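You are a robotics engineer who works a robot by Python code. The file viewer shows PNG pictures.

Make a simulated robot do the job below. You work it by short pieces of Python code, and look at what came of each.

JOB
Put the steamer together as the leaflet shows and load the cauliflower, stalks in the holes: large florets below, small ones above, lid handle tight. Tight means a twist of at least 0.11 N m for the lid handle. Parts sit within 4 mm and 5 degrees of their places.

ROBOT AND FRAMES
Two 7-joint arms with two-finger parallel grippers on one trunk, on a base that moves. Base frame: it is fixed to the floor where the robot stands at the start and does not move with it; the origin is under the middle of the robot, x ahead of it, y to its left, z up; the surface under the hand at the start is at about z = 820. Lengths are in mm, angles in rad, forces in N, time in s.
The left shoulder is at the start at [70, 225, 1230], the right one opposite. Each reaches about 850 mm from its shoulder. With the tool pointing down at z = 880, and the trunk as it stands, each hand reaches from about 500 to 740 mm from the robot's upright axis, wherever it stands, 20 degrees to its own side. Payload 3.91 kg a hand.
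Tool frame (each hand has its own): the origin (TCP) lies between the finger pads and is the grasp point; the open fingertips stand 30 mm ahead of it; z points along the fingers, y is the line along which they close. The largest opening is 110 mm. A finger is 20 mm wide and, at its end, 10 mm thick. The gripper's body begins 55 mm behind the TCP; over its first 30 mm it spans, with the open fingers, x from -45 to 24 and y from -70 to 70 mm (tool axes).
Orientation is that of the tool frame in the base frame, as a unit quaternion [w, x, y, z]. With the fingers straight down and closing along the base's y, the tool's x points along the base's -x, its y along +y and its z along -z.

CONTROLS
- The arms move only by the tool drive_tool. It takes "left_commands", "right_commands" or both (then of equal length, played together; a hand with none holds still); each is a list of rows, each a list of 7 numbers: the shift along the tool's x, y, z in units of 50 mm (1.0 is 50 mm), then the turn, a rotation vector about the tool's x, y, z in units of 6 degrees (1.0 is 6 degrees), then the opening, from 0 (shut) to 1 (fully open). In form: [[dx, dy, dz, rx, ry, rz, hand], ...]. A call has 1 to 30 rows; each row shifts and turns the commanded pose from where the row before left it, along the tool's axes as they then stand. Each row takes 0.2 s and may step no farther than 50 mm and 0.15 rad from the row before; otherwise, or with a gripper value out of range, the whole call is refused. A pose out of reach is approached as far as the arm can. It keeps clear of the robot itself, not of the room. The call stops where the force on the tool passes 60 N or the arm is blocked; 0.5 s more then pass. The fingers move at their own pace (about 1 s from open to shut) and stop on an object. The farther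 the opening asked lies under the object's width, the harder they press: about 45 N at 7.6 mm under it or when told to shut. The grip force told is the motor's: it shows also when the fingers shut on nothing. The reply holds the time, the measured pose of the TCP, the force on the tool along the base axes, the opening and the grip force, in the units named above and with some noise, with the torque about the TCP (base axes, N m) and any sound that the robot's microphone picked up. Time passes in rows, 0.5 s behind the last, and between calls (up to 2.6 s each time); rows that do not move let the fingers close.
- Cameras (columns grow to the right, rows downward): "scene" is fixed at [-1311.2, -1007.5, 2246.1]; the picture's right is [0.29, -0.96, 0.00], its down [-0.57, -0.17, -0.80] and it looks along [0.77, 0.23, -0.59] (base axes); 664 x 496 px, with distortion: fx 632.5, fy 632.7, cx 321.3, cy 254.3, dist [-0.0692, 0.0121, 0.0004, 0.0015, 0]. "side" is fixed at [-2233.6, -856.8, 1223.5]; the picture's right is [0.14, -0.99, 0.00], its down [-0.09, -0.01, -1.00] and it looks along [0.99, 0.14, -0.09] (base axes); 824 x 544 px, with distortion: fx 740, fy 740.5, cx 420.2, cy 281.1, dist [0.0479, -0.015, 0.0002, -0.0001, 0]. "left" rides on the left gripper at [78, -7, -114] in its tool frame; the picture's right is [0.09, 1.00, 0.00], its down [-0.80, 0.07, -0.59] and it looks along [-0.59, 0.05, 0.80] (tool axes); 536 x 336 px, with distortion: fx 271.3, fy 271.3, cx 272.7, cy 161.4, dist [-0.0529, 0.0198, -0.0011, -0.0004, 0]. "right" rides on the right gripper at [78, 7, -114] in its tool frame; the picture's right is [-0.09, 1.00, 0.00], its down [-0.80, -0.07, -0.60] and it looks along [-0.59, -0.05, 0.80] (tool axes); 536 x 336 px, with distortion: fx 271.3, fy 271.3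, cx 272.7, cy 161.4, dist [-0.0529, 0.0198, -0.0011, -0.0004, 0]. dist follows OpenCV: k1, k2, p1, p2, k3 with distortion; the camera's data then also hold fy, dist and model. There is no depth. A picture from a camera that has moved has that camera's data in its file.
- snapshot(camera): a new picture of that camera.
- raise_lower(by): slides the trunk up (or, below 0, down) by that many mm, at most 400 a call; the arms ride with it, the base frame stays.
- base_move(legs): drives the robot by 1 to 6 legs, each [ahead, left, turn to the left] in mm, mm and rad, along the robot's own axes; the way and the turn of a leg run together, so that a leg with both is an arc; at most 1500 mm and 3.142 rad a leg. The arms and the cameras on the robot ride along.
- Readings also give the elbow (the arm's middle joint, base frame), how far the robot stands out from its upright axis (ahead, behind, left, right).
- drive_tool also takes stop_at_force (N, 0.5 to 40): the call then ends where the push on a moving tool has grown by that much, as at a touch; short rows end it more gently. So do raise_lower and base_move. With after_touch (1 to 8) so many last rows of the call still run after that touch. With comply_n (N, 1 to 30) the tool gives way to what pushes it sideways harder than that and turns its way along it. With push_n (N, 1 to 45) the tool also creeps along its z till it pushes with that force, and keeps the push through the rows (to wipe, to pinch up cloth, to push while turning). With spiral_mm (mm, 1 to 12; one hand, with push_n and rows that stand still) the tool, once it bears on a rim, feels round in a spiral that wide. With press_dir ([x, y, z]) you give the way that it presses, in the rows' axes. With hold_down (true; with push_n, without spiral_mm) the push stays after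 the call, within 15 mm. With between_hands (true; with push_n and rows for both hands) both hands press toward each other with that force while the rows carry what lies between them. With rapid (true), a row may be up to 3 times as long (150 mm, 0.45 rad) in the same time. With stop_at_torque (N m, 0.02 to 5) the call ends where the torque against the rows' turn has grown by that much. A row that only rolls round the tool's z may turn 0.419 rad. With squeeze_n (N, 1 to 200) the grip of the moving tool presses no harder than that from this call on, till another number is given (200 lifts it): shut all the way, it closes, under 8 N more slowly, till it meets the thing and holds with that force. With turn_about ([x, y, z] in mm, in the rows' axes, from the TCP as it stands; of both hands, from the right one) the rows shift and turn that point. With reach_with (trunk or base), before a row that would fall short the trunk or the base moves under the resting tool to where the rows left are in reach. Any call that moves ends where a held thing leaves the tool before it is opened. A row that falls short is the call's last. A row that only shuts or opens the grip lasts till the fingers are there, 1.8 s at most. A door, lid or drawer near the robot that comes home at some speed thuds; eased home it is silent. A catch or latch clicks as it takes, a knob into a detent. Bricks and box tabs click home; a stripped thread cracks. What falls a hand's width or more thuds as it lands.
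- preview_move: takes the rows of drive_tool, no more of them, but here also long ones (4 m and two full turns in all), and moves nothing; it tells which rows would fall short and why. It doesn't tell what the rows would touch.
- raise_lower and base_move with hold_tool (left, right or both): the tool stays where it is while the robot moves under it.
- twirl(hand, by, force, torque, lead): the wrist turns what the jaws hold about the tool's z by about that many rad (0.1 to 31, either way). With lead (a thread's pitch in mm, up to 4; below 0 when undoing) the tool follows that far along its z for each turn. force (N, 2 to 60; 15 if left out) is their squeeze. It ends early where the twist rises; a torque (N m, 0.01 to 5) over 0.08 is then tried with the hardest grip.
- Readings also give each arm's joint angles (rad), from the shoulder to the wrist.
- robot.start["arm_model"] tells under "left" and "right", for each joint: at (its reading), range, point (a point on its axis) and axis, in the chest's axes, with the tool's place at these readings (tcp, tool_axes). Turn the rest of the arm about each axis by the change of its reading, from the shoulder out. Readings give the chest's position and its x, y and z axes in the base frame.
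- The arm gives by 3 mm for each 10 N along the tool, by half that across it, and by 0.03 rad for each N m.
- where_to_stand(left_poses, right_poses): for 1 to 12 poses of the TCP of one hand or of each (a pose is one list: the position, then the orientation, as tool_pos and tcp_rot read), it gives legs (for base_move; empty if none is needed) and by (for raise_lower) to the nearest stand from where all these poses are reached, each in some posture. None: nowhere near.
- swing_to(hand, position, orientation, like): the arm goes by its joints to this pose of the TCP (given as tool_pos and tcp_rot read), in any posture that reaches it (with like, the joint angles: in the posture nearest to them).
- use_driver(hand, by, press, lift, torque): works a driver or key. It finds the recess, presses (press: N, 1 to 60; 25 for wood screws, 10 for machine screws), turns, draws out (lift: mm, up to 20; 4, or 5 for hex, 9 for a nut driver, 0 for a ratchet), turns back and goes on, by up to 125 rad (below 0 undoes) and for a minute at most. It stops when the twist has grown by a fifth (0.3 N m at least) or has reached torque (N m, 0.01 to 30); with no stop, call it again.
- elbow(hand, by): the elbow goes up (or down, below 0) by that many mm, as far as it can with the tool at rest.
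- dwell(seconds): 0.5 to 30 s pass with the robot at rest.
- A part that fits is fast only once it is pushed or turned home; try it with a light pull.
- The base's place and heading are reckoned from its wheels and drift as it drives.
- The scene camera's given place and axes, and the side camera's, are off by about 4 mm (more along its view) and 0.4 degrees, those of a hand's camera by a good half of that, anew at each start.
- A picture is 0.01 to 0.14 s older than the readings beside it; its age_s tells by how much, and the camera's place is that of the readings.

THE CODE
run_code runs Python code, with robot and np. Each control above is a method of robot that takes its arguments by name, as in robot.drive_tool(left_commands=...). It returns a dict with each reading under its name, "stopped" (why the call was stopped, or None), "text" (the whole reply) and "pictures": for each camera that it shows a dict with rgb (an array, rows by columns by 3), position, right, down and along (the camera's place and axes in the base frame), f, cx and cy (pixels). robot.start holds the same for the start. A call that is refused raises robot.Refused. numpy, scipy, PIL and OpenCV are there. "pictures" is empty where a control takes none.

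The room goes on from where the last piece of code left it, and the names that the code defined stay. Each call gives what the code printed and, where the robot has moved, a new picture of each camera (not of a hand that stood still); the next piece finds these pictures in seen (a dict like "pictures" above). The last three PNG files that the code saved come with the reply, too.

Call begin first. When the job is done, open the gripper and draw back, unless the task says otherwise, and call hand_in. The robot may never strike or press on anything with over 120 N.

Request:
begin()

```text
The code runs in /workdir/runs/start0.
clock: 0.0
left_tool_pos: [439.9, -59.9, 1182.2]
left_tcp_rot: [-0.001, 0.0, 1.0, 0.001]
left_wrist_force: [0.3, -0.3, 0.5]
left_torque: [0.01, 0.0, 0.02]
left_finger_gap: 110.0
left_grasp_force: 0.0
left_joint angles: [2.646, -0.08, -2.201, 1.566, -0.799, 1.072, -2.981]
left_elbow: [220.8, 185.6, 1486.3]
right_tool_pos: [347.5, -377.3, 1142.3]
right_tcp_rot: [0.0, 0.0, 1.0, 0.001]
right_wrist_force: [-0.5, 0.4, 0.5]
right_torque: [0.04, 0.0, 0.04]
right_finger_gap: 109.9
right_grasp_force: 0.1
right_joint angles: [0.141, 2.176, 0.152, 2.14, -1.464, 0.661, 2.18]
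right_elbow: [66.7, -468.9, 1404.5]
trunk travel left (down, up): [-725.0, 215.0]
robot x, y, heading: [2.9, -0.2, -0.0]
stands out: [485.0, 265.0, 284.0, 554.0]
chest position: [4.3, -2.5, 1231.0]
chest axes: [[1.0, 0.0, -0.003], [0.0, 1.0, 0.002], [0.003, -0.002, 1.0]]
at 0 s; pictures: scene, right, left, side
```

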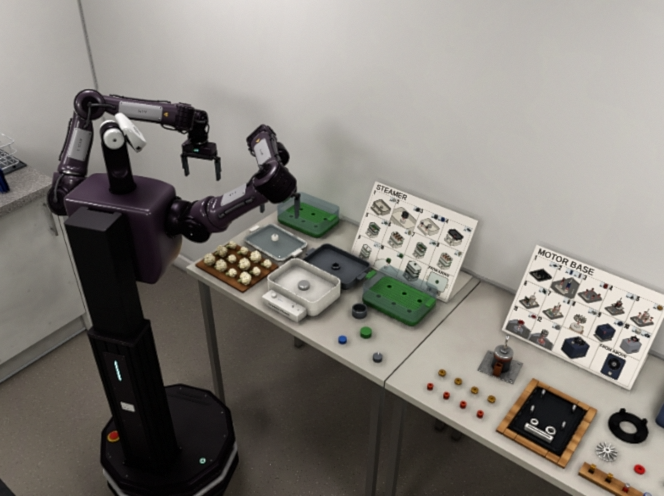

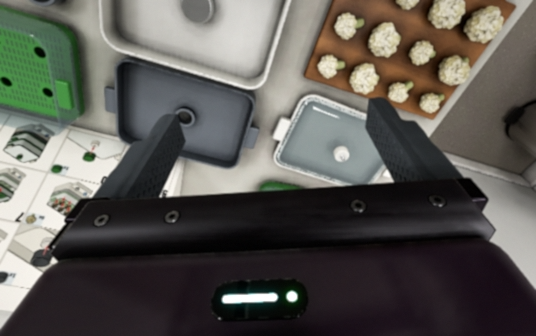

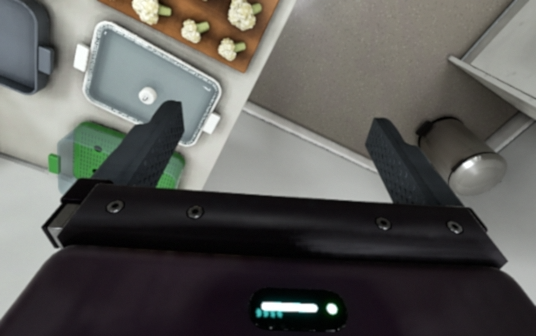

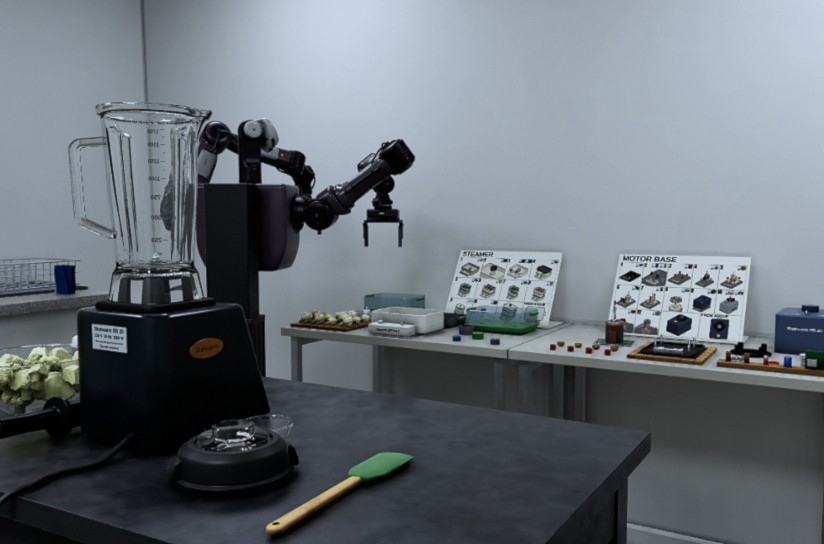

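```python
import cv2, time, json
from PIL import Image
s=robot.start
print([k for k in s.keys()])
for c,p in s['pictures'].items():
    print(c,{k:(v if k!='rgb' else v.shape) for k,v in p.items()})
print(s['arm_model'])
def save(name,rgb,scale=1,box=None):
    im=Image.fromarray(np.asarray(rgb,dtype=np.uint8))
    if box: im=im.crop(box)
    if scale!=1: im=im.resize((int(im.width*scale),int(im.height*scale)),Image.LANCZOS)
    im.save(name)
save('a.png',s['pictures']['scene']['rgb'],4,(180,160,500,400))
save('b.png',s['pictures']['side']['rgb'],4,(270,230,600,380))
```

```text
['stopped', 'text', 'clock', 'left_tool_pos', 'left_tcp_rot', 'left_wrist_force', 'left_torque', 'left_finger_gap', 'left_grasp_force', 'left_joint angles', 'left_elbow', 'right_tool_pos', 'right_tcp_rot', 'right_wrist_force', 'right_torque', 'right_finger_gap', 'right_grasp_force', 'right_joint angles', 'right_elbow', 'trunk travel left (down, up)', 'robot x, y, heading', 'stands out', 'chest position', 'chest axes', 'pictures', 'arm_model']
scene {'position': array([-1311.2, -1007.5,  2246.1]), 'right': array([ 0.2854, -0.9584,  0.    ]), 'down': array([-0.5698, -0.1697, -0.8041]), 'along': array([ 0.7707,  0.2295, -0.5945]), 'f': 632.5, 'cx': 321.3, 'cy': 254.3, 'fy': 632.7, 'dist': array([-0.0692,  0.0121,  0.0004,  0.0015,  0.    ]), 'model': 'radial', 'age_s': 0.134, 'rgb': (496, 664, 3)}
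right {'position': array([ 270.8, -369.7, 1255.6]), 'right': array([0.0875, 0.9961, 0.0021]), 'down': array([ 0.8008, -0.0716,  0.5947]), 'along': array([ 0.5925, -0.0504, -0.804 ]), 'f': 271.3, 'cx': 272.7, 'cy': 161.4, 'fy': 271.3, 'dist': array([-0.0529,  0.0198, -0.0011, -0.0004,  0.    ]), 'model': 'radial', 'age_s': 0.127, 'rgb': (336, 536, 3)}
left {'position': array([ 362.8,  -66.6, 1295.7]), 'right': array([-0.089 ,  0.996 ,  0.0022]), 'down': array([0.8016, 0.0704, 0.5936]), 'along': array([ 0.5911,  0.0546, -0.8047]), 'f': 271.3, 'cx': 272.7, 'cy': 161.4, 'fy': 271.3, 'dist': array([-0.0529,  0.0198, -0.0011, -0.0004,  0.    ]), 'model': 'radial', 'age_s': 0.104, 'rgb': (336, 536, 3)}
side {'position': array([-2233.6,  -856.8,  1223.5]), 'right': array([ 0.137 , -0.9906,  0.    ]), 'down': array([-0.0889, -0.0123, -0.996 ]), 'along': array([ 0.9866,  0.1365, -0.0898]), 'f': 740.0, 'cx': 420.2, 'cy': 281.1, 'fy': 740.5, 'dist': array([ 0.0479, -0.015 ,  0.0002, -0.0001,  0.    ]), 'model': 'radial', 'age_s': 0.131, 'rgb': (544, 824, 3)}
{'left': {'at': [2.64627, -0.08063, -2.20086, 1.56504, -0.79988, 1.07181, -2.9812], 'range': [[-1.15192, 2.96706], [-0.40143, 2.56563], [-2.56563, 2.56563], [0.03491, 2.51327], [-1.46608, 1.46608], [-2.00713, 2.00713], [-3.00197, 3.00197]], 'point': [[66.3, 157.5, 0.1], [66.3, 227.5, -0.1], [108.7, 220.4, 79.0], [217.4, 187.8, 256.8], [366.8, -43.5, 180.6], [432.0, -54.1, 145.1], [432.3, -54.3, 90.1]], 'axis': [[0.0, -1.0, 0.002], [-0.8812, 0.001, 0.4727], [-0.4711, 0.0787, -0.8785], [0.7344, 0.5866, -0.3413], [-0.4683, 0.074, -0.8805], [0.1594, 0.9872, -0.0018], [-0.0047, 0.0026, 1.0]], 'slides': [False, False, False, False, False, False, False], 'tcp': [432.9, -54.6, -44.9], 'tool_axes': [[-1.0, -0.0002, -0.0047], [-0.0002, 1.0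, -0.0026], [0.0047, -0.0026, -1.0]]}, 'right': {'at': [0.14137, 2.17643, 0.15167, 2.13925, -1.46468, 0.66165, 2.17957], 'range': [[-1.15192, 2.96706], [-0.40143, 2.56563], [-2.56563, 2.56563], [0.03491, 2.51327], [-1.46608, 1.46608], [-2.00713, 2.00713], [-3.00197, 3.00197]], 'point': [[66.3, -152.5, 0.7], [66.3, -222.5, 0.8], [59.0, -296.4, 51.7], [61.0, -467.1, 175.7], [313.2, -333.2, 165.0], [339.8, -371.2, 106.0], [340.1, -371.4, 51.0]], 'axis': [[0.0, -1.0, 0.002], [-0.9896, -0.0003, -0.1439], [-0.0819, -0.821, 0.565], [-0.2664, 0.5644, 0.7814], [0.448, -0.6453, 0.6188], [0.8204, 0.5718, 0.0023], [0.005, -0.0032, -1.0]], 'slides': [False, False, False, False, False, False, False], 'tcp': [340.8, -371.8, -84.0], 'tool_axes': [[-1.0, 0.0, -0.005], [0.0, 1.0, -0.0032], [0.005, -0.0032, -1.0]]}}
at 0 s; pictures: a.png, b.png
```

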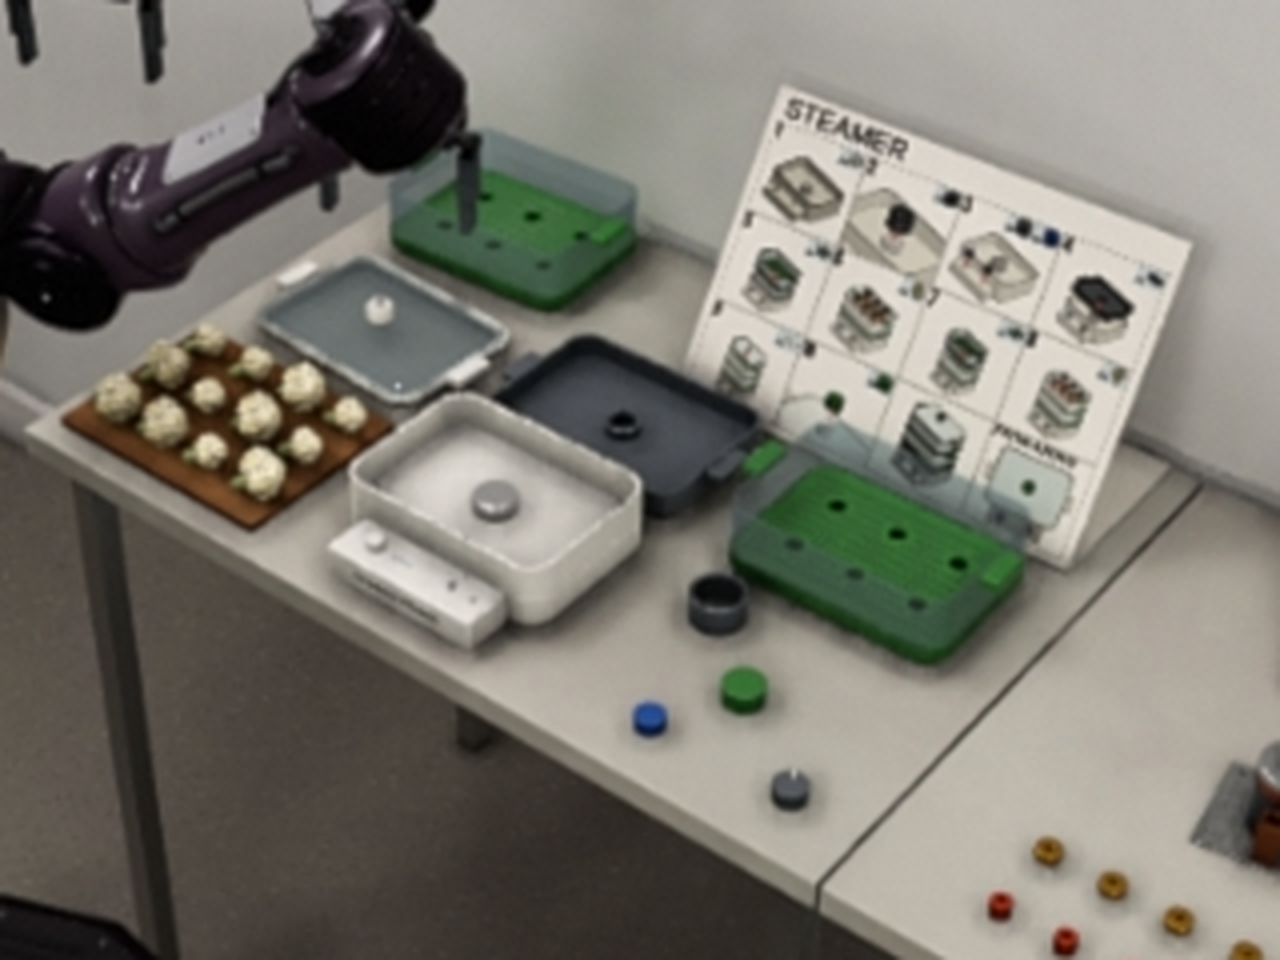

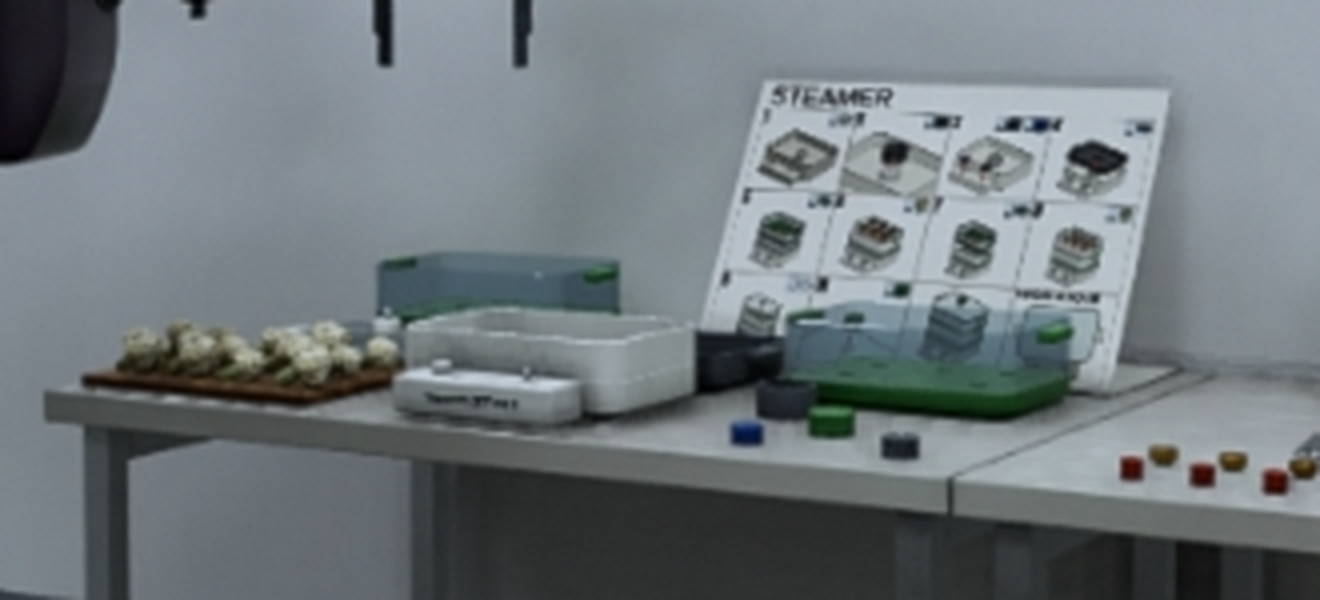

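```python
from scipy.spatial.transform import Rotation as Rot
np.set_printoptions(precision=3,suppress=True,linewidth=160)
def Kmat(p): return np.array([[p['f'],0,p['cx']],[0,p.get('fy',p['f']),p['cy']],[0,0,1.]])
def Rcam(p):
    R=np.stack([p['right'],p['down'],p['along']],1).astype(float)
    u,_,vt=np.linalg.svd(R); return u@vt
def ray(p,u,v):
    n=cv2.undistortPointsIter(np.array([[[u,v]]],float),Kmat(p),np.array(p['dist'],float),None,None,(cv2.TERM_CRITERIA_COUNT|cv2.TERM_CRITERIA_EPS,50,1e-9))[0,0]
    d=Rcam(p)@np.array([n[0],n[1],1.]); return np.array(p['position'],float),d/np.linalg.norm(d)
def onz(p,u,v,z):
    o,d=ray(p,u,v); return o+d*(z-o[2])/d[2]
def proj(p,X):
    X=np.atleast_2d(np.array(X,float)); c=(X-p['position'])@Rcam(p)
    uv,_=cv2.projectPoints(c,np.zeros(3),np.zeros(3),Kmat(p),np.array(p['dist'],float)); return uv[:,0,:]
def tri(obs):
    A=np.zeros((3,3));b=np.zeros(3);L=[]
    for p,u,v in obs:
        o,d=ray(p,u,v);M=np.eye(3)-np.outer(d,d);A+=M;b+=M@o;L.append((o,M))
    X=np.linalg.solve(A,b); return X,[round(float(np.linalg.norm(M@(X-o))),1) for o,M in L]
P0=s['pictures']; sc=P0['scene']
def a2(u,v): return 180+u/4-.5,160+v/4-.5
for n,(u,v,z) in dict(tabFL=(25,430,820),tabFR=(820,885,820),tabBR=(1170,465,820),blue=(650,712,835),green=(743,682,838),grey=(790,783,836),ring=(718,590,850),heater=(495,495,845),drip=(622,420,845),lid=(380,305,845),basketR=(875,555,840),basketL=(512,230,840),board=(230,415,835),leafBR=(1068,570,820),).items():
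    print(n,onz(sc,*a2(u,v),z))
sd=P0['side']
def b2(u,v): return 270+u/4-.5,230+v/4-.5
print('leafTL',tri([(sc,*a2(782,87)),(sd,*b2(763,80))]))
print('leafTR',tri([(sc,*a2(1192,243)),(sd,*b2(1170,90))]))
print('leafBR',tri([(sc,*a2(1068,570)),(sd,*b2(1110,393))]))
print('tabFL',tri([(sc,*a2(25,430)),(sd,*b2(45,392))]))
print('tabFR',tri([(sc,*a2(820,885)),(sd,*b2(950,478))]))
```

```text
tabFL [318.242   2.083 820.   ]
tabFR [ -18.4   -819.723  820.   ]
tabBR [  568.211 -1019.63    820.   ]
blue [ 109.274 -653.326  835.   ]
green [ 161.038 -716.968  838.   ]
grey [  63.246 -777.654  836.   ]
ring [ 250.97  -673.595  850.   ]
heater [ 323.225 -454.683  845.   ]
drip [ 459.375 -532.373  845.   ]
lid [ 569.276 -257.899  845.   ]
basketR [ 344.363 -789.122  840.   ]
basketL [ 739.902 -338.162  840.   ]
board [ 376.092 -180.576  835.   ]
leafBR [ 395.582 -949.699  820.   ]
leafTL (array([ 682.944, -616.047, 1084.699]), [3.1, 3.1])
leafTR (array([  526.172, -1002.234,  1085.582]), [2.8, 2.8])
leafBR (array([ 389.799, -947.462,  825.171]), [2.5, 2.5])
tabFL (array([322.077,   4.588, 816.661]), [0.1, 0.1])
tabFR (array([ -17.885, -816.755,  819.846]), [2.9, 2.9])
at 0 s; pictures: none, as the robot has not moved
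```

```python
from scipy.optimize import least_squares
AM=s['arm_model']
def fk(hand,q,full=False):
    m=AM[hand]; R=np.eye(3); t=np.zeros(3); pts=[]
    for i in range(7):
        a=np.array(m['axis'][i]);a=a/np.linalg.norm(a);p=np.array(m['point'][i])
        pts.append(R@p+t)
        Ri=Rot.from_rotvec(a*(q[i]-m['at'][i])).as_matrix()
        t=R@(p-Ri@p)+t; R=R@Ri
    T=R@np.array(m['tcp'])+t; A=R@np.array(m['tool_axes']).T
    return (T,A,np.array(pts)) if full else (T,A)
def ik(hand,pos,Rt,q0,w=0.0):
    m=AM[hand]; lo,hi=np.array(m['range']).T
    def f(q):
        T,A=fk(hand,q); return np.r_[(T-pos)/100,Rot.from_matrix(A.T@Rt).as_rotvec()*2,w*(q-q0)]
    r=least_squares(f,np.clip(q0,lo+.06,hi-.06),bounds=(lo+.05,hi-.05),max_nfev=60)
    T,A=fk(hand,r.x); return r.x,np.linalg.norm(T-pos),np.linalg.norm(Rot.from_matrix(A.T@Rt).as_rotvec())
RD=np.array([[-1.,0,0],[0,1,0],[0,0,-1]])
def Rz(a): return Rot.from_rotvec([0,0,a]).as_matrix()
def Ry(a): return Rot.from_rotvec([0,a,0]).as_matrix()
def Rx(a): return Rot.from_rotvec([a,0,0]).as_matrix()
for h in ['left','right']:
    T,A,pts=fk(h,np.zeros(7),True);print(h,T,'\n',A,'\n',pts)
t0=time.time()
q0=np.array(AM['right']['at'])
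for dz in [-400,-300,-200,-100,0]:
    print('tcp z rel chest',dz)
    for y in [200,100,0,-150,-300,-450]:
        row=''
        for x in range(250,851,75):
            q,e,er=ik('right',np.array([x,y,dz]),RD,q0)
            row+=' #' if e<1 and er<.01 else ' .'
        print(y,'\t',row)
print(time.time()-t0)
```

```text
left [  68.642  225.885 -849.989] 
 [[-1.     0.     0.003]
 [ 0.     1.    -0.002]
 [-0.003 -0.002 -1.   ]] 
 [[  66.3    157.5      0.1  ]
 [  66.271  227.5      0.013]
 [  66.558  227.313  -90.014]
 [  87.153  226.882 -299.936]
 [  68.007  226.284 -584.996]
 [  68.168  226.147 -659.987]
 [  68.28   226.092 -714.988]]
right [  69.09  -224.262 -849.365] 
 [[-1.    -0.     0.003]
 [-0.     1.    -0.002]
 [-0.003 -0.002 -1.   ]] 
 [[  66.3   -152.5      0.7  ]
 [  66.294 -222.5      0.8  ]
 [  66.645 -222.707  -89.228]
 [  87.287 -223.157 -299.21 ]
 [  68.203 -223.774 -584.313]
 [  68.504 -223.891 -659.363]
 [  68.642 -224.013 -714.364]]
tcp z rel chest -400
200 	  . . . . . . . . .
100 	  . . . . . . . . .
0 	  . . . . . . . . .
-150 	  . . . . . . . . .
-300 	  # # # . . . . . .
-450 	  # # # # # # . . .
tcp z rel chest -300
200 	  . . . . . . . . .
100 	  . . . . . . . . .
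0 	  . . . . . . . . .
-150 	  . . . . . . . . .
-300 	  . # # # . . . . .
-450 	  # # # # # . . . .
tcp z rel chest -200
200 	  . . . . . . . . .
100 	  . . . . . . . . .
0 	  . . . . . . . . .
-150 	  . . # . . . . . .
-300 	  . # # # # . . . .
-450 	  # # # # # . . . .
tcp z rel chest -100
200 	  . . . . . . . . .
100 	  . . . . . . . . .
0 	  . . . . . . . . .
-150 	  . . # . . . . . .
-300 	  . # # # . . . . .
-450 	  # # # # # . . . .
tcp z rel chest 0
200 	  . . . . . . . . .
100 	  . . . . . . . . .
0 	  . . . . . . . . .
-150 	  . # . . . . . . .
-300 	  # # # . . . . . .
-450 	  . . # . . . . . .
17.5511531829834
at 0 s; pictures: none, as the robot has not moved
```

```python
def rod(a,th):
    K=np.array([[0,-a[2],a[1]],[a[2],0,-a[0]],[-a[1],a[0],0]])
    return np.eye(3)+np.sin(th)[:,None,None]*K+(1-np.cos(th))[:,None,None]*(K@K)
def fkb(hand,Q):
    m=AM[hand];N=len(Q);R=np.tile(np.eye(3),(N,1,1));t=np.zeros((N,3));P=[];AX=[]
    for i in range(7):
        a=np.array(m['axis'][i]);a=a/np.linalg.norm(a);p=np.array(m['point'][i])
        P.append(R@p+t);AX.append(R@a)
        Ri=rod(a,Q[:,i]-m['at'][i]);t=np.einsum('nij,nj->ni',R,p-Ri@p)+t;R=R@Ri
    return R@np.array(m['tcp'])+t,R@np.array(m['tool_axes']).T,np.stack(P,1),np.stack(AX,1)
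rng=np.random.default_rng(0)
def ikb(hand,pos,Rt,N=60,Q=None,it=60,mg=.05):
    lo,hi=np.array(AM[hand]['range']).T;lo=lo+mg;hi=hi-mg
    if Q is None: Q=rng.uniform(lo,hi,(N,7))
    for k in range(it):
        T,A,P,AX=fkb(hand,Q)
        e=np.c_[(pos-T)/300,Rot.from_matrix(Rt@A.transpose(0,2,1)).as_rotvec()]
        J=np.concatenate([np.cross(AX,T[:,None]-P)/300,AX],2).transpose(0,2,1)
        for _ in range(2):
            dq=np.einsum('nji,nj->ni',J,np.linalg.solve(J@J.transpose(0,2,1)+2e-3*np.eye(6),e[...,None])[...,0])
            blk=((Q<=lo+1e-9)&(dq<0))|((Q>=hi-1e-9)&(dq>0)); J=J*(~blk)[:,None,:]
        dq/=np.maximum(1,np.abs(dq).max(1,keepdims=True)/.5)
        Q=np.clip(Q+dq,lo,hi)
    T,A,P,AX=fkb(hand,Q)
    ok=(np.linalg.norm(pos-T,axis=1)<1.5)&(np.linalg.norm(Rot.from_matrix(Rt@A.transpose(0,2,1)).as_rotvec(),axis=1)<.01)
    return Q[ok],P[ok]
t0=time.time()
for dz in [-450,-350,-250,-150,-50]:
    print('tcp z rel chest',dz,' x=250..850 step 75')
    for y in [150,0,-150,-300,-450]:
        row=''
        for x in range(250,851,75):
            Q,P=ikb('right',np.array([x,y,dz]),RD,N=30,it=40)
            row+=' %2d'%len(Q)
        print(y,'\t',row)
print(time.time()-t0)
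```

```text
tcp z rel chest -450  x=250..850 step 75
150 	   7 11 14  0  0  0  0  0  0
0 	  13  7 11 14 14 14  0  0  0
-150 	  11 12 12 11 12 16  0  0  0
-300 	  13 14 14 20 15 16  0  0  0
-450 	  23 17 18 15 14  9  0  0  0
tcp z rel chest -350  x=250..850 step 75
150 	   8 10  8  0  0  0  0  0  0
0 	   1  3  1 17 11  9  0  0  0
-150 	   0  8 10  2  6 15  7  0  0
-300 	   8  6 10  5  9 16  1  0  0
-450 	  10 14 10 18 17 13  0  0  0
tcp z rel chest -250  x=250..850 step 75
150 	   3  1  2  5  0  0  0  0  0
0 	   2  6  1  4  7 15  0  0  0
-150 	   0  0  8  1  3  6 10  0  0
-300 	   0  9  8  8  5  9  9  0  0
-450 	   4  7  9 11 15 11  0  0  0
tcp z rel chest -150  x=250..850 step 75
150 	   4  4  4  0  0  0  0  0  0
0 	   4  2  1  8  4  0  0  0  0
-150 	   0  0 11  3  2  6  4  0  0
-300 	   0  6 10 15 10  4  7  0  0
-450 	  11 10  9 14  8  3  0  0  0
tcp z rel chest -50  x=250..850 step 75
150 	   5  5  5  0  0  0  0  0  0
0 	   3  2  4  6  3  0  0  0  0
-150 	   0  0 11  3  3  0  8  0  0
-300 	   0  8  5  9  5  0  9  0  0
-450 	   7 11  7 11  3  0  0  0  0
9.844097375869751
at 0 s; pictures: none, as the robot has not moved
```

```python
def margin(hand,Q):
    lo,hi=np.array(AM[hand]['range']).T
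    return np.minimum(Q-lo,hi-Q).min(-1)
for pos in [(550,-250,-350),(550,-250,-200),(450,-250,-250),(550,-100,-300),(650,-250,-250),(500,-450,-300)]:
    Q,P=ikb('right',np.array(pos),RD,N=300,it=50)
    mg=margin('right',Q);o=np.argsort(-mg)
    print(pos,len(Q));shown=[]
    for i in o:
        if all(np.abs(Q[i]-q).max()>.7 for q in shown):
            shown.append(Q[i]);print('  ',Q[i],round(mg[i],2),'elbow',P[i,3].round(),'wrist5',P[i,4].round())
```

```text
(550, -250, -350) 133
   [ 1.708  0.618 -2.117  1.353 -1.137  0.21   2.321] 0.33 elbow [ 320. -382.   26.] wrist5 [ 539. -239.  -87.]
   [ 0.413  0.019  0.057  1.507 -0.012 -1.923 -0.049] 0.08 elbow [ 206. -230. -266.] wrist5 [ 480. -247. -186.]
   [ 1.916 -0.351  2.516  1.434  0.79   0.424 -2.667] 0.05 elbow [ 340. -130.   83.] wrist5 [ 523. -264.  -92.]
(550, -250, -200) 69
   [ 2.092  0.605 -2.22   1.454 -1.291  0.461  2.345] 0.18 elbow [ 294. -380.  119.] wrist5 [ 527. -226.   57.]
   [-1.093  2.516  0.996  1.439 -1.346  0.419  2.319] 0.05 elbow [ 296. -384.  109.] wrist5 [ 529. -228.   59.]
(450, -250, -250) 74
   [ 2.162  0.838 -2.3    1.925 -1.19   0.272  2.567] 0.27 elbow [ 249. -435.  109.] wrist5 [ 433. -239.   12.]
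   [-0.881  2.368  0.7    1.941 -1.079  0.324  2.607] 0.2 elbow [ 248. -423.  132.] wrist5 [ 429. -238.   11.]
(550, -100, -300) 43
   [ 1.85   0.264 -2.175  1.359 -1.103  0.375  2.672] 0.33 elbow [ 352. -285.   72.] wrist5 [526. -88. -40.]
(650, -250, -250) 139
   [ 1.804 -0.146  2.316  0.733  1.243  0.675 -2.182] 0.22 elbow [ 360. -193.   58.] wrist5 [ 623. -288.   -1.]
   [ 1.827  0.236 -2.382  0.762 -1.199  0.709  2.129] 0.18 elbow [ 355. -279.   63.] wrist5 [ 624. -209.   -3.]
   [ 0.87   0.034  0.033  1.081 -0.003 -1.955 -0.045] 0.05 elbow [ 309. -234. -176.] wrist5 [ 581. -247.  -88.]
(500, -450, -300) 107
   [ 1.969  1.027 -2.326  1.381 -1.206  0.277  1.898] 0.24 elbow [ 226. -472.   54.] wrist5 [ 493. -431.  -38.]
   [-0.916  2.324  0.284  1.469 -0.833  0.503  2.127] 0.24 elbow [ 244. -437.  114.] wrist5 [ 481. -419.  -44.]
   [ 1.71  -0.115  1.907  1.357  1.289  0.205 -2.817] 0.18 elbow [ 364. -207.   37.] wrist5 [ 486. -455.  -36.]
at 0 s; pictures: none, as the robot has not moved
```

```python
ST={}
def upd(r):
    for k,v in r.items():
        if k not in('pictures','text'): ST[k]=v
    return r
upd(s)
def show(r,hand=None):
    out='stopped=%s t=%.1f'%(r.get('stopped'),r.get('clock',0))
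    for h in ([hand] if hand else ['left','right']):
        if h+'_tool_pos' in r:
            out+='\n %s pos %s rot %s F %s T %s gap %s gf %s\n   q %s'%(h,r[h+'_tool_pos'],r[h+'_tcp_rot'],r[h+'_wrist_force'],r[h+'_torque'],r[h+'_finger_gap'],r[h+'_grasp_force'],r[h+'_joint angles'])
    print(out)
r=upd(robot.base_move(legs=[[-50,0,0],[0,0,-0.391],[-5,-280,0]]))
print(r['text'])
```

```text
clock: 4.6
left_tool_pos: [213.9, -486.8, 1182.5]
left_tcp_rot: [-0.002, 0.2, 0.98, 0.002]
left_wrist_force: [0.1, -0.3, 0.7]
left_torque: [-0.02, -0.01, -0.01]
left_finger_gap: 110.0
left_grasp_force: 0.1
left_joint angles: [2.646, -0.082, -2.201, 1.566, -0.799, 1.073, -2.983]
left_elbow: [110.9, -177.6, 1483.5]
right_tool_pos: [4.6, -743.6, 1142.4]
right_tcp_rot: [0.0, 0.2, 0.98, 0.001]
right_wrist_force: [-1.1, -0.5, -0.7]
right_torque: [-0.04, 0.0, -0.01]
right_finger_gap: 109.9
right_grasp_force: 0.0
right_joint angles: [0.14, 2.176, 0.154, 2.138, -1.464, 0.663, 2.18]
right_elbow: [-293.1, -717.0, 1403.7]
trunk travel left (down, up): [-725.0, 215.0]
robot x, y, heading: [-166.5, -259.7, -0.403]
stands out: [485.0, 265.0, 284.0, 554.0]
chest position: [-163.6, -264.5, 1228.5]
chest axes: [[0.9199, -0.3921, -0.003], [0.3921, 0.9199, 0.0025], [0.0018, -0.0034, 1.0]]
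at 5 s; pictures: scene, right, left, side
```

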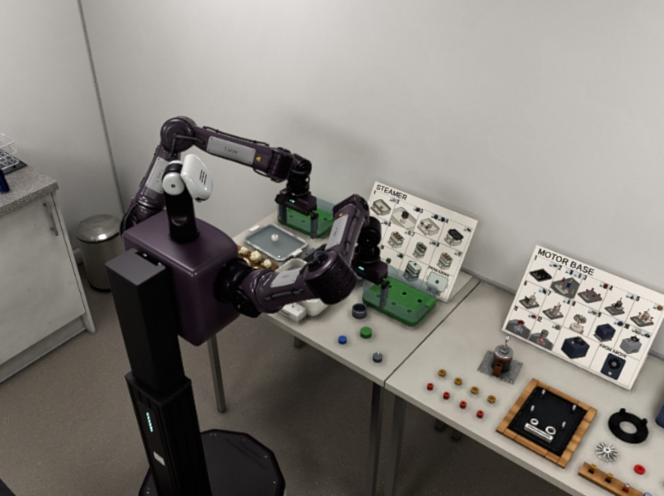

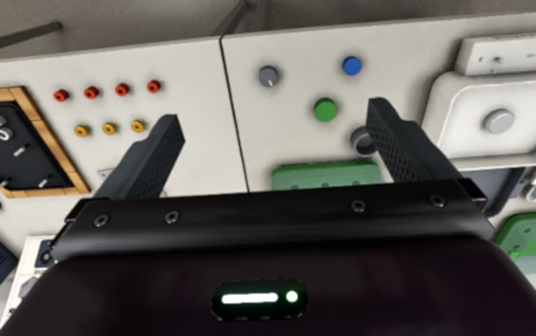

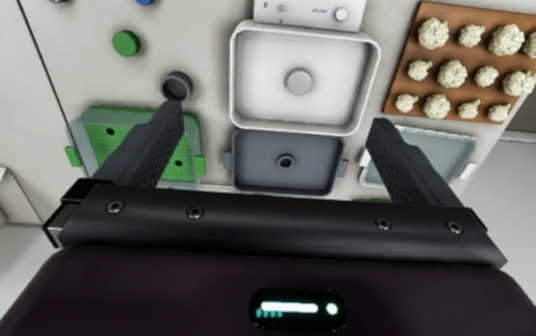

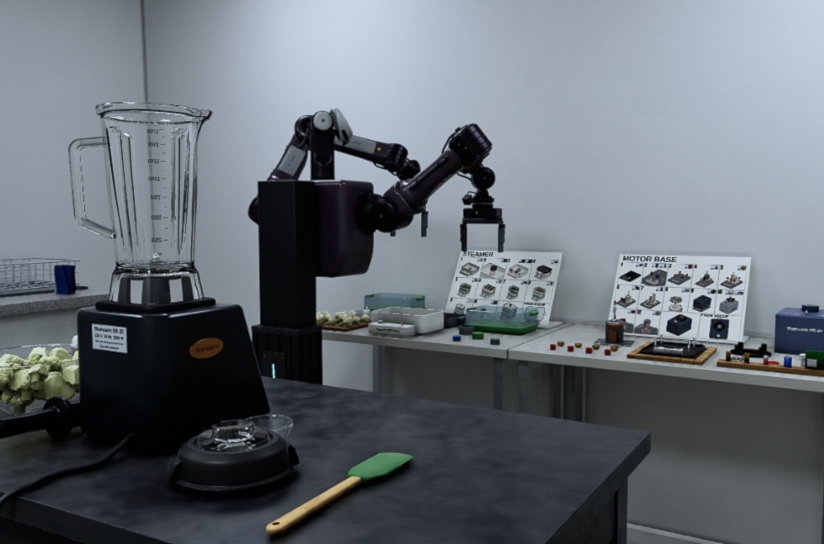

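```python
TH=-0.391; RW=Rz(TH)   # W(table) -> base
def toW(X): return RW.T@np.array(X,float)
def toB(X): return RW@np.array(X,float)
def q2R(q): return Rot.from_quat([q[1],q[2],q[3],q[0]]).as_matrix()
def R2q(R):
    q=Rot.from_matrix(R).as_quat(); return [float(q[3]),float(q[0]),float(q[1]),float(q[2])]
def pose(h): return toW(ST[h+'_tool_pos']),RW.T@q2R(ST[h+'_tcp_rot'])
def picW(p):
    p=dict(p)
    for k in('position','right','down','along'): p[k]=toW(p[k])
    return p
def down(yaw=0,pitch=0,roll=0):
    # yaw about vertical (deg); pitch>0 swings the fingers forward (away from camera side)
    return Rz(np.radians(yaw))@Ry(-np.radians(pitch))@Rx(np.radians(roll))@RD
GR={'left':1.0,'right':1.0}
def mkrows(p0,R0,p1,R1,g,step=40,rstep=.13,nmin=1):
    rv=Rot.from_matrix(R0.T@R1).as_rotvec()
    n=max(nmin,int(np.ceil(np.linalg.norm(p1-p0)/step)),int(np.ceil(np.linalg.norm(rv)/rstep)))
    rows=[];R=R0.copy();dR=Rot.from_rotvec(rv/n).as_matrix()
    for i in range(n):
        d=R.T@(p1-p0)/n
        rows.append([*map(float,d/50),*map(float,rv/n/np.radians(6)),float(g)]);R=R@dR
    return rows
def st(h=None):
    for hh in([h] if h else['left','right']):
        p,R=pose(hh);e=Rot.from_matrix(R@RD.T).as_euler('ZYX',degrees=True)
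        print(hh,'pos',p.round(1),'yaw/pitch/roll',np.array([e[0],-e[1],e[2]]).round(1),'F',toW(ST[hh+'_wrist_force']).round(1),'T',toW(ST[hh+'_torque']).round(2),'gap',ST[hh+'_finger_gap'],'gf',ST[hh+'_grasp_force'],'q',np.round(ST[hh+'_joint angles'],2))
LAST={}
def extra(r):
    keys=('clock','left_','right_','trunk travel','robot x','stands out','chest')
    return ' | '.join(l for l in r['text'].split('\n') if not l.startswith(keys))
def drive(h,rows,**kw):
    for i in range(0,len(rows),30):
        r=upd(robot.drive_tool(**{h+'_commands':rows[i:i+30]},**kw));LAST['r']=r
        x=extra(r)
        if x and not x.startswith('at '): print('  >>',x)
        elif r['stopped']: print('  stopped:',r['stopped'])
        if r['stopped']: break
    return r
def go(h,pos=None,R=None,g=None,step=40,rstep=.13,nmin=1,**kw):
    p0,R0=pose(h)
    if g is not None: GR[h]=g
    return drive(h,mkrows(p0,R0,p0 if pos is None else np.array(pos,float),R0 if R is None else R,GR[h],step,rstep,nmin),**kw)
def prev(h,pos,R):
    p0,R0=pose(h)
    r=robot.preview_move(**{h+'_commands':mkrows(p0,R0,np.array(pos,float),R,GR[h],50,.15)});print(r['text'])
def chestW():
    return toW(ST['chest position']),RW.T@np.array(ST['chest axes']).T
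def postures(h,pos,R,N=200):
    c,A=chestW();Q,P=ikb(h,A.T@(np.array(pos)-c),A.T@R,N=N,it=50);mg=margin(h,Q);shown=[]
    for i in np.argsort(-mg):
        if all(np.abs(Q[i]-q).max()>.7 for q in shown):
            shown.append(Q[i]);print('  ',Q[i],round(mg[i],2),'elbow',(A@P[i,3]+c).round())
    return shown
PIC={}
def snap(cam,name=None):
    r=robot.snapshot(camera=cam);upd(r);p=picW(r['pictures'][cam])
    if cam in('left','right'): p['tool']=pose(cam)
    p['cam']=cam
    if name: PIC[name]=p
    return p
st();print(chestW())
for X in [(683,-616,1085),(526,-1002,1085),(390,-947,825)]: print(toW(X))
prev('right',(560,-480,1080),down(-10,40))
postures('right',(560,-480,1080),down(-10,40))
r=robot.snapshot(camera='left');print(r['text'],list(r.keys()))
```

```text
left pos [ 383.3 -368.5 1182.5] yaw/pitch/roll [-0.7 -0.3  0.2] F [ 0.2 -0.2  0.7] T [-0.01 -0.02 -0.01] gap 110.0 gf 0.1 q [ 2.65 -0.08 -2.2   1.57 -0.8   1.07 -2.98]
right pos [ 287.6 -685.7 1142.4] yaw/pitch/roll [-0.7 -0.   0.1] F [-0.8 -0.9 -0.7] T [-0.04 -0.02 -0.01] gap 109.9 gf 0.0 q [ 0.14  2.18  0.15  2.14 -1.46  0.66  2.18]
(array([ -50.448, -306.888, 1228.5  ]), array([[ 1.   ,  0.012,  0.003],
       [-0.012,  1.   , -0.002],
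       [-0.003,  0.003,  1.   ]]))
[ 866.219 -309.209 1085.   ]
[ 868.177 -725.912 1085.   ]
[ 721.48  -726.894  825.   ]
right hand would fall short: row 7 (row 7: the arm would meet the other arm; short by 37.0 mm and 0.07 rad; another posture of the arm reaches the last pose; with reach_with the robot looks for a place from which the rows are in reach)
   [ 0.575  0.144 -0.301  1.848  0.013 -1.726  0.427] 0.28 elbow [ 191. -569.  989.]
   [ 0.675  0.26  -0.547  1.807  0.725 -1.758 -0.036] 0.25 elbow [ 209. -599. 1011.]
   [ 0.592 -0.023 -0.054  1.802 -0.767 -1.762  0.934] 0.25 elbow [ 197. -524.  991.]
   [ 1.994  0.624 -1.915  1.734 -1.202 -0.341  2.804] 0.2 elbow [ 246. -693. 1327.]
taken ['stopped', 'text', 'taken', 'pictures']
at 5 s; pictures: scene, side
```

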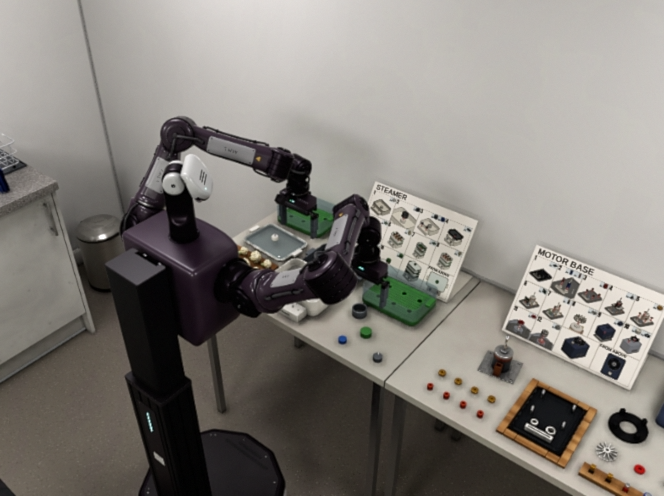

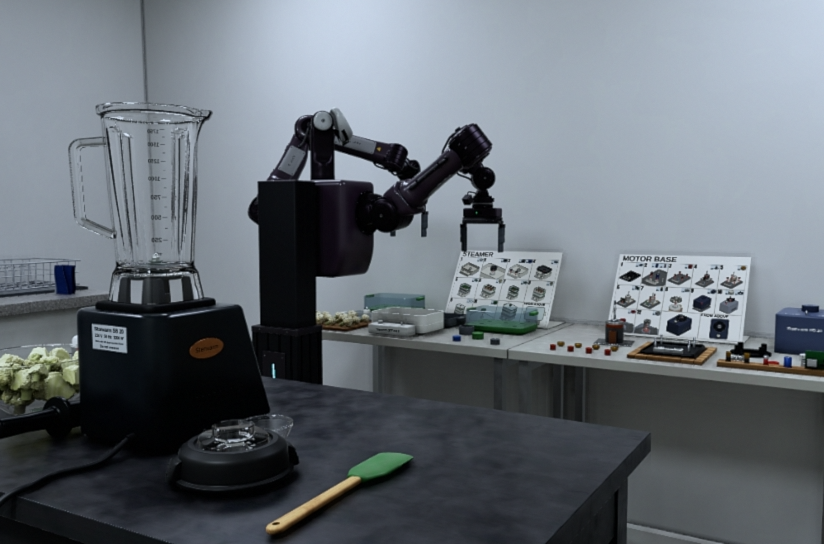

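```python
prev('left',(400,-60,1150),down(0))
go('left',(400,-60,1150),down(0));st('left')
prev('right',(620,-520,1090),down(0,38))
```

```text
left hand would fall short: row 4, 5, 6, 7 (row 4: joint 3, 7 at its end (1 is at the shoulder); short by 40.0 mm and 0.0 rad; another posture of the arm reaches the last pose; with reach_with the robot looks for a place from which the rows are in reach)
  >> left hand out of reach, approached as far as the arm can: row 4 (row 4: joint 3, 7 at its end (1 is at the shoulder); short by 11.0 mm and 0.0 rad) | left joints allow a turn about the tool's z of: [0.0, -6.283]
left pos [ 387.7 -230.4 1168.6] yaw/pitch/roll [-0.2 -0.1 -0. ] F [-0.2  0.2 -0.2] T [-0.01 -0.    0.02] gap 110.0 gf 0.0 q [ 2.86  0.12 -2.55  1.89 -0.5   1.02 -3.02]
every row is in reach
at 6 s; pictures: scene, left, side
```

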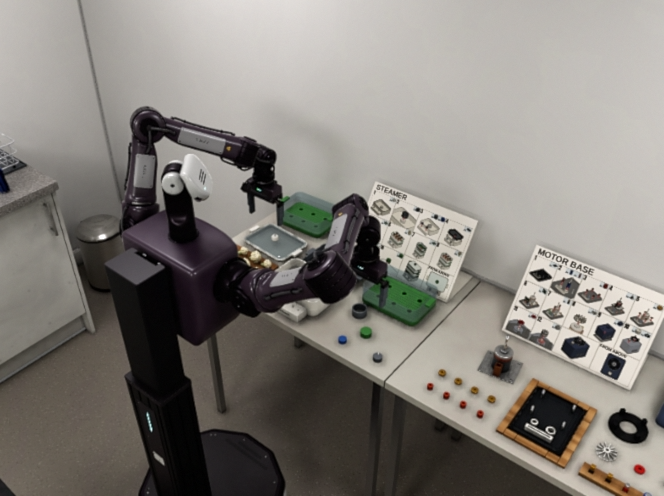

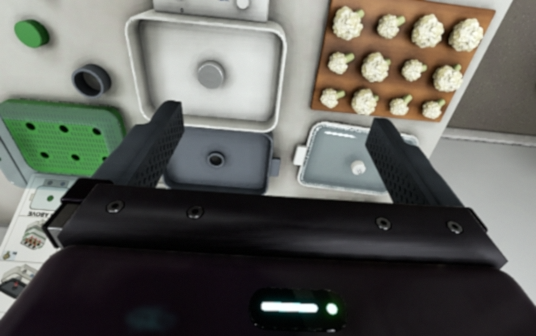

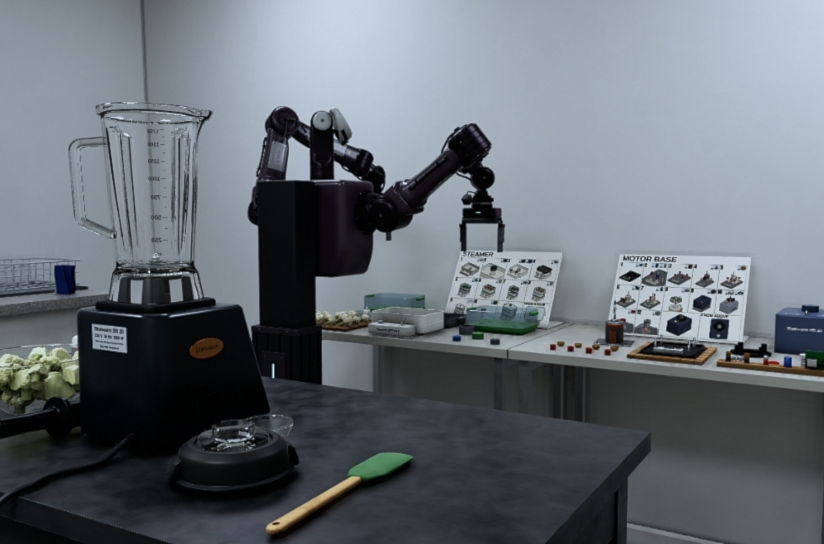

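```python
postures('left',(430,0,1100),down(0))
go('right',(620,-520,1090),down(0,38));st()
def view(p,name,scale=2.5,box=None,flip=True):
    a=np.asarray(p['rgb'])
    im=Image.fromarray(a)
    if box: im=im.crop(box)
    im=im.resize((int(im.width*scale),int(im.height*scale)),Image.LANCZOS)
    if flip: im=im.rotate(180)
    im.save(name)
p=snap('right','leaf0');view(p,'a.png',3,(0,0,536,220))
```

```text
[-0.616  2.376  0.65   1.751 -1.301  0.591  2.339] 0.16 elbow [ 162.  118. 1404.]
   [ 2.496  0.789 -2.443  1.743 -1.343  0.568  2.324] 0.12 elbow [ 165.  123. 1397.]
   [ 2.551 -0.328  2.475  1.821  0.879  0.768 -2.896] 0.07 elbow [ 190. -166. 1461.]
  >> right joints allow a turn about the tool's z of: [0.524, -5.411]
left pos [ 387.6 -230.3 1168.5] yaw/pitch/roll [-0.2 -0.2  0.1] F [ 0.1  0.1 -0.6] T [-0.03 -0.01 -0.01] gap 110.0 gf 0.2 q [ 2.86  0.13 -2.55  1.9  -0.5   1.01 -3.02]
right pos [ 620.1 -518.1 1090.8] yaw/pitch/roll [ 0.2 38.1 -0. ] F [-0.5  0.7  0.3] T [-0.02  0.   -0.02] gap 109.9 gf 0.1 q [-0.99  2.55  0.92  1.54 -0.87 -0.05  2.51]
at 10 s; pictures: scene, right, side, a.png
```

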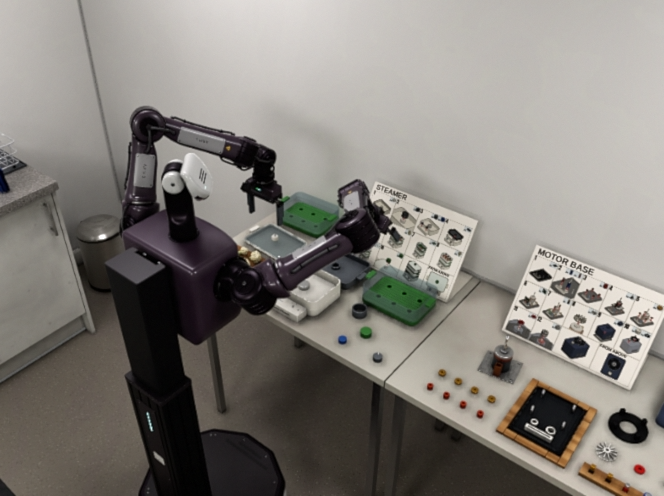

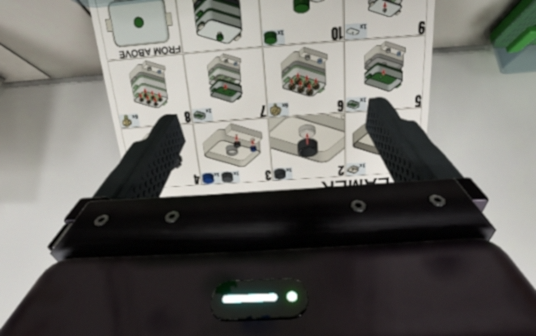

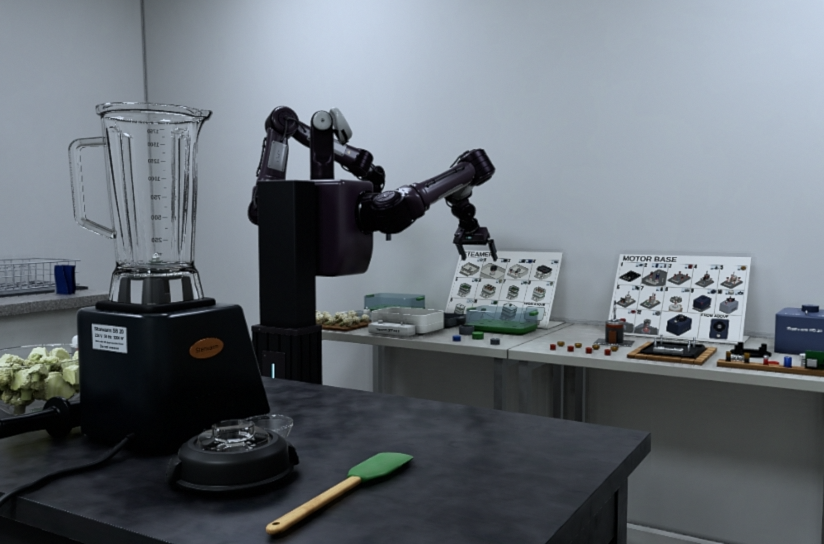

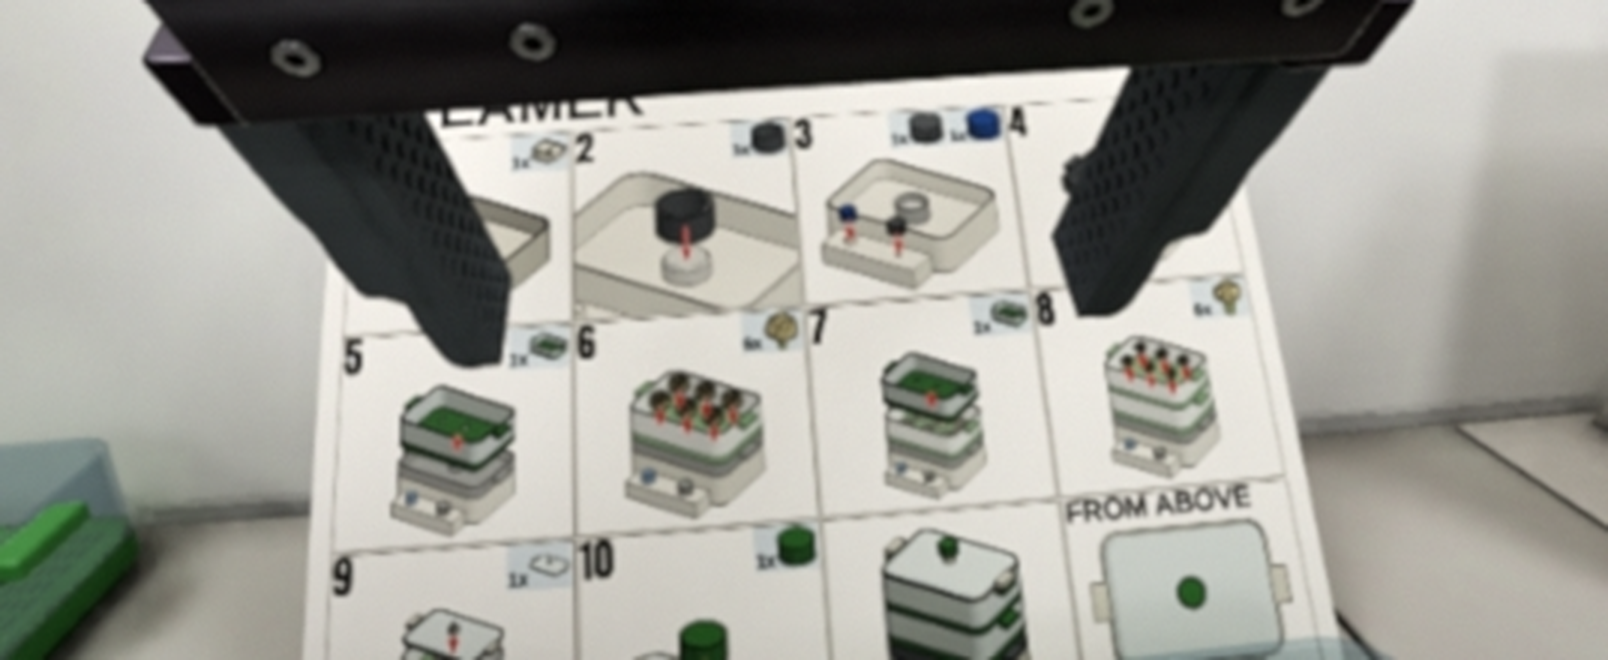

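```python
r=upd(robot.base_move(legs=[[80,0,0]]));print(extra(r));st();print(chestW()[0])
CAMOFF={'right':np.array([78,7,-114.]),'left':np.array([78,-7,-114.])}
def lookpose(h,X,d,yaw,pitch,ang=20.8):
    R=down(yaw,pitch);a=np.radians(ang);dirn=R@np.array([-np.sin(a),0,np.cos(a)])
    return np.array(X,float)-d*dirn-R@np.array([78,0,-114.]),R
for X in [(830,-415,1020),(830,-620,1020),(789,-620,946),(789,-415,946)]:
    p,R=lookpose('right',X,225,0,39);print(p);prev('right',p,R)
```

```text
left pos [ 466.2 -231.3 1166.9] yaw/pitch/roll [-0.3 -0.   0. ] F [ 0.4  0.1 -0.2] T [ 0.02 -0.01  0.02] gap 110.0 gf 0.1 q [ 2.86  0.13 -2.54  1.91 -0.5   1.01 -3.01]
right pos [ 699.1 -518.8 1090.7] yaw/pitch/roll [-0.2 38.  -0. ] F [-0.3  0.5  0.4] T [ 0.01 -0.01 -0.01] gap 109.9 gf 0.0 q [-0.99  2.55  0.92  1.54 -0.87 -0.05  2.51]
[  28.068 -306.862 1231.2  ]
[ 767.898 -415.    1093.672]
right hand would fall short: row 1, 2, 3 (row 1: joint 1, 2 at its end (1 is at the shoulder); short by 18.0 mm and 0.0 rad; another posture of the arm reaches the last pose; with reach_with the robot looks for a place from which the rows are in reach)
[ 767.898 -620.    1093.672]
every row is in reach
[ 726.898 -620.    1019.672]
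every row is in reach
[ 726.898 -415.    1019.672]
right hand would fall short: row 1, 2, 3 (row 1: joint 1, 2 at its end (1 is at the shoulder); short by 12.0 mm and 0.0 rad; another posture of the arm reaches the last pose; with reach_with the robot looks for a place from which the rows are in reach)
at 11 s; pictures: scene, right, left, side
```

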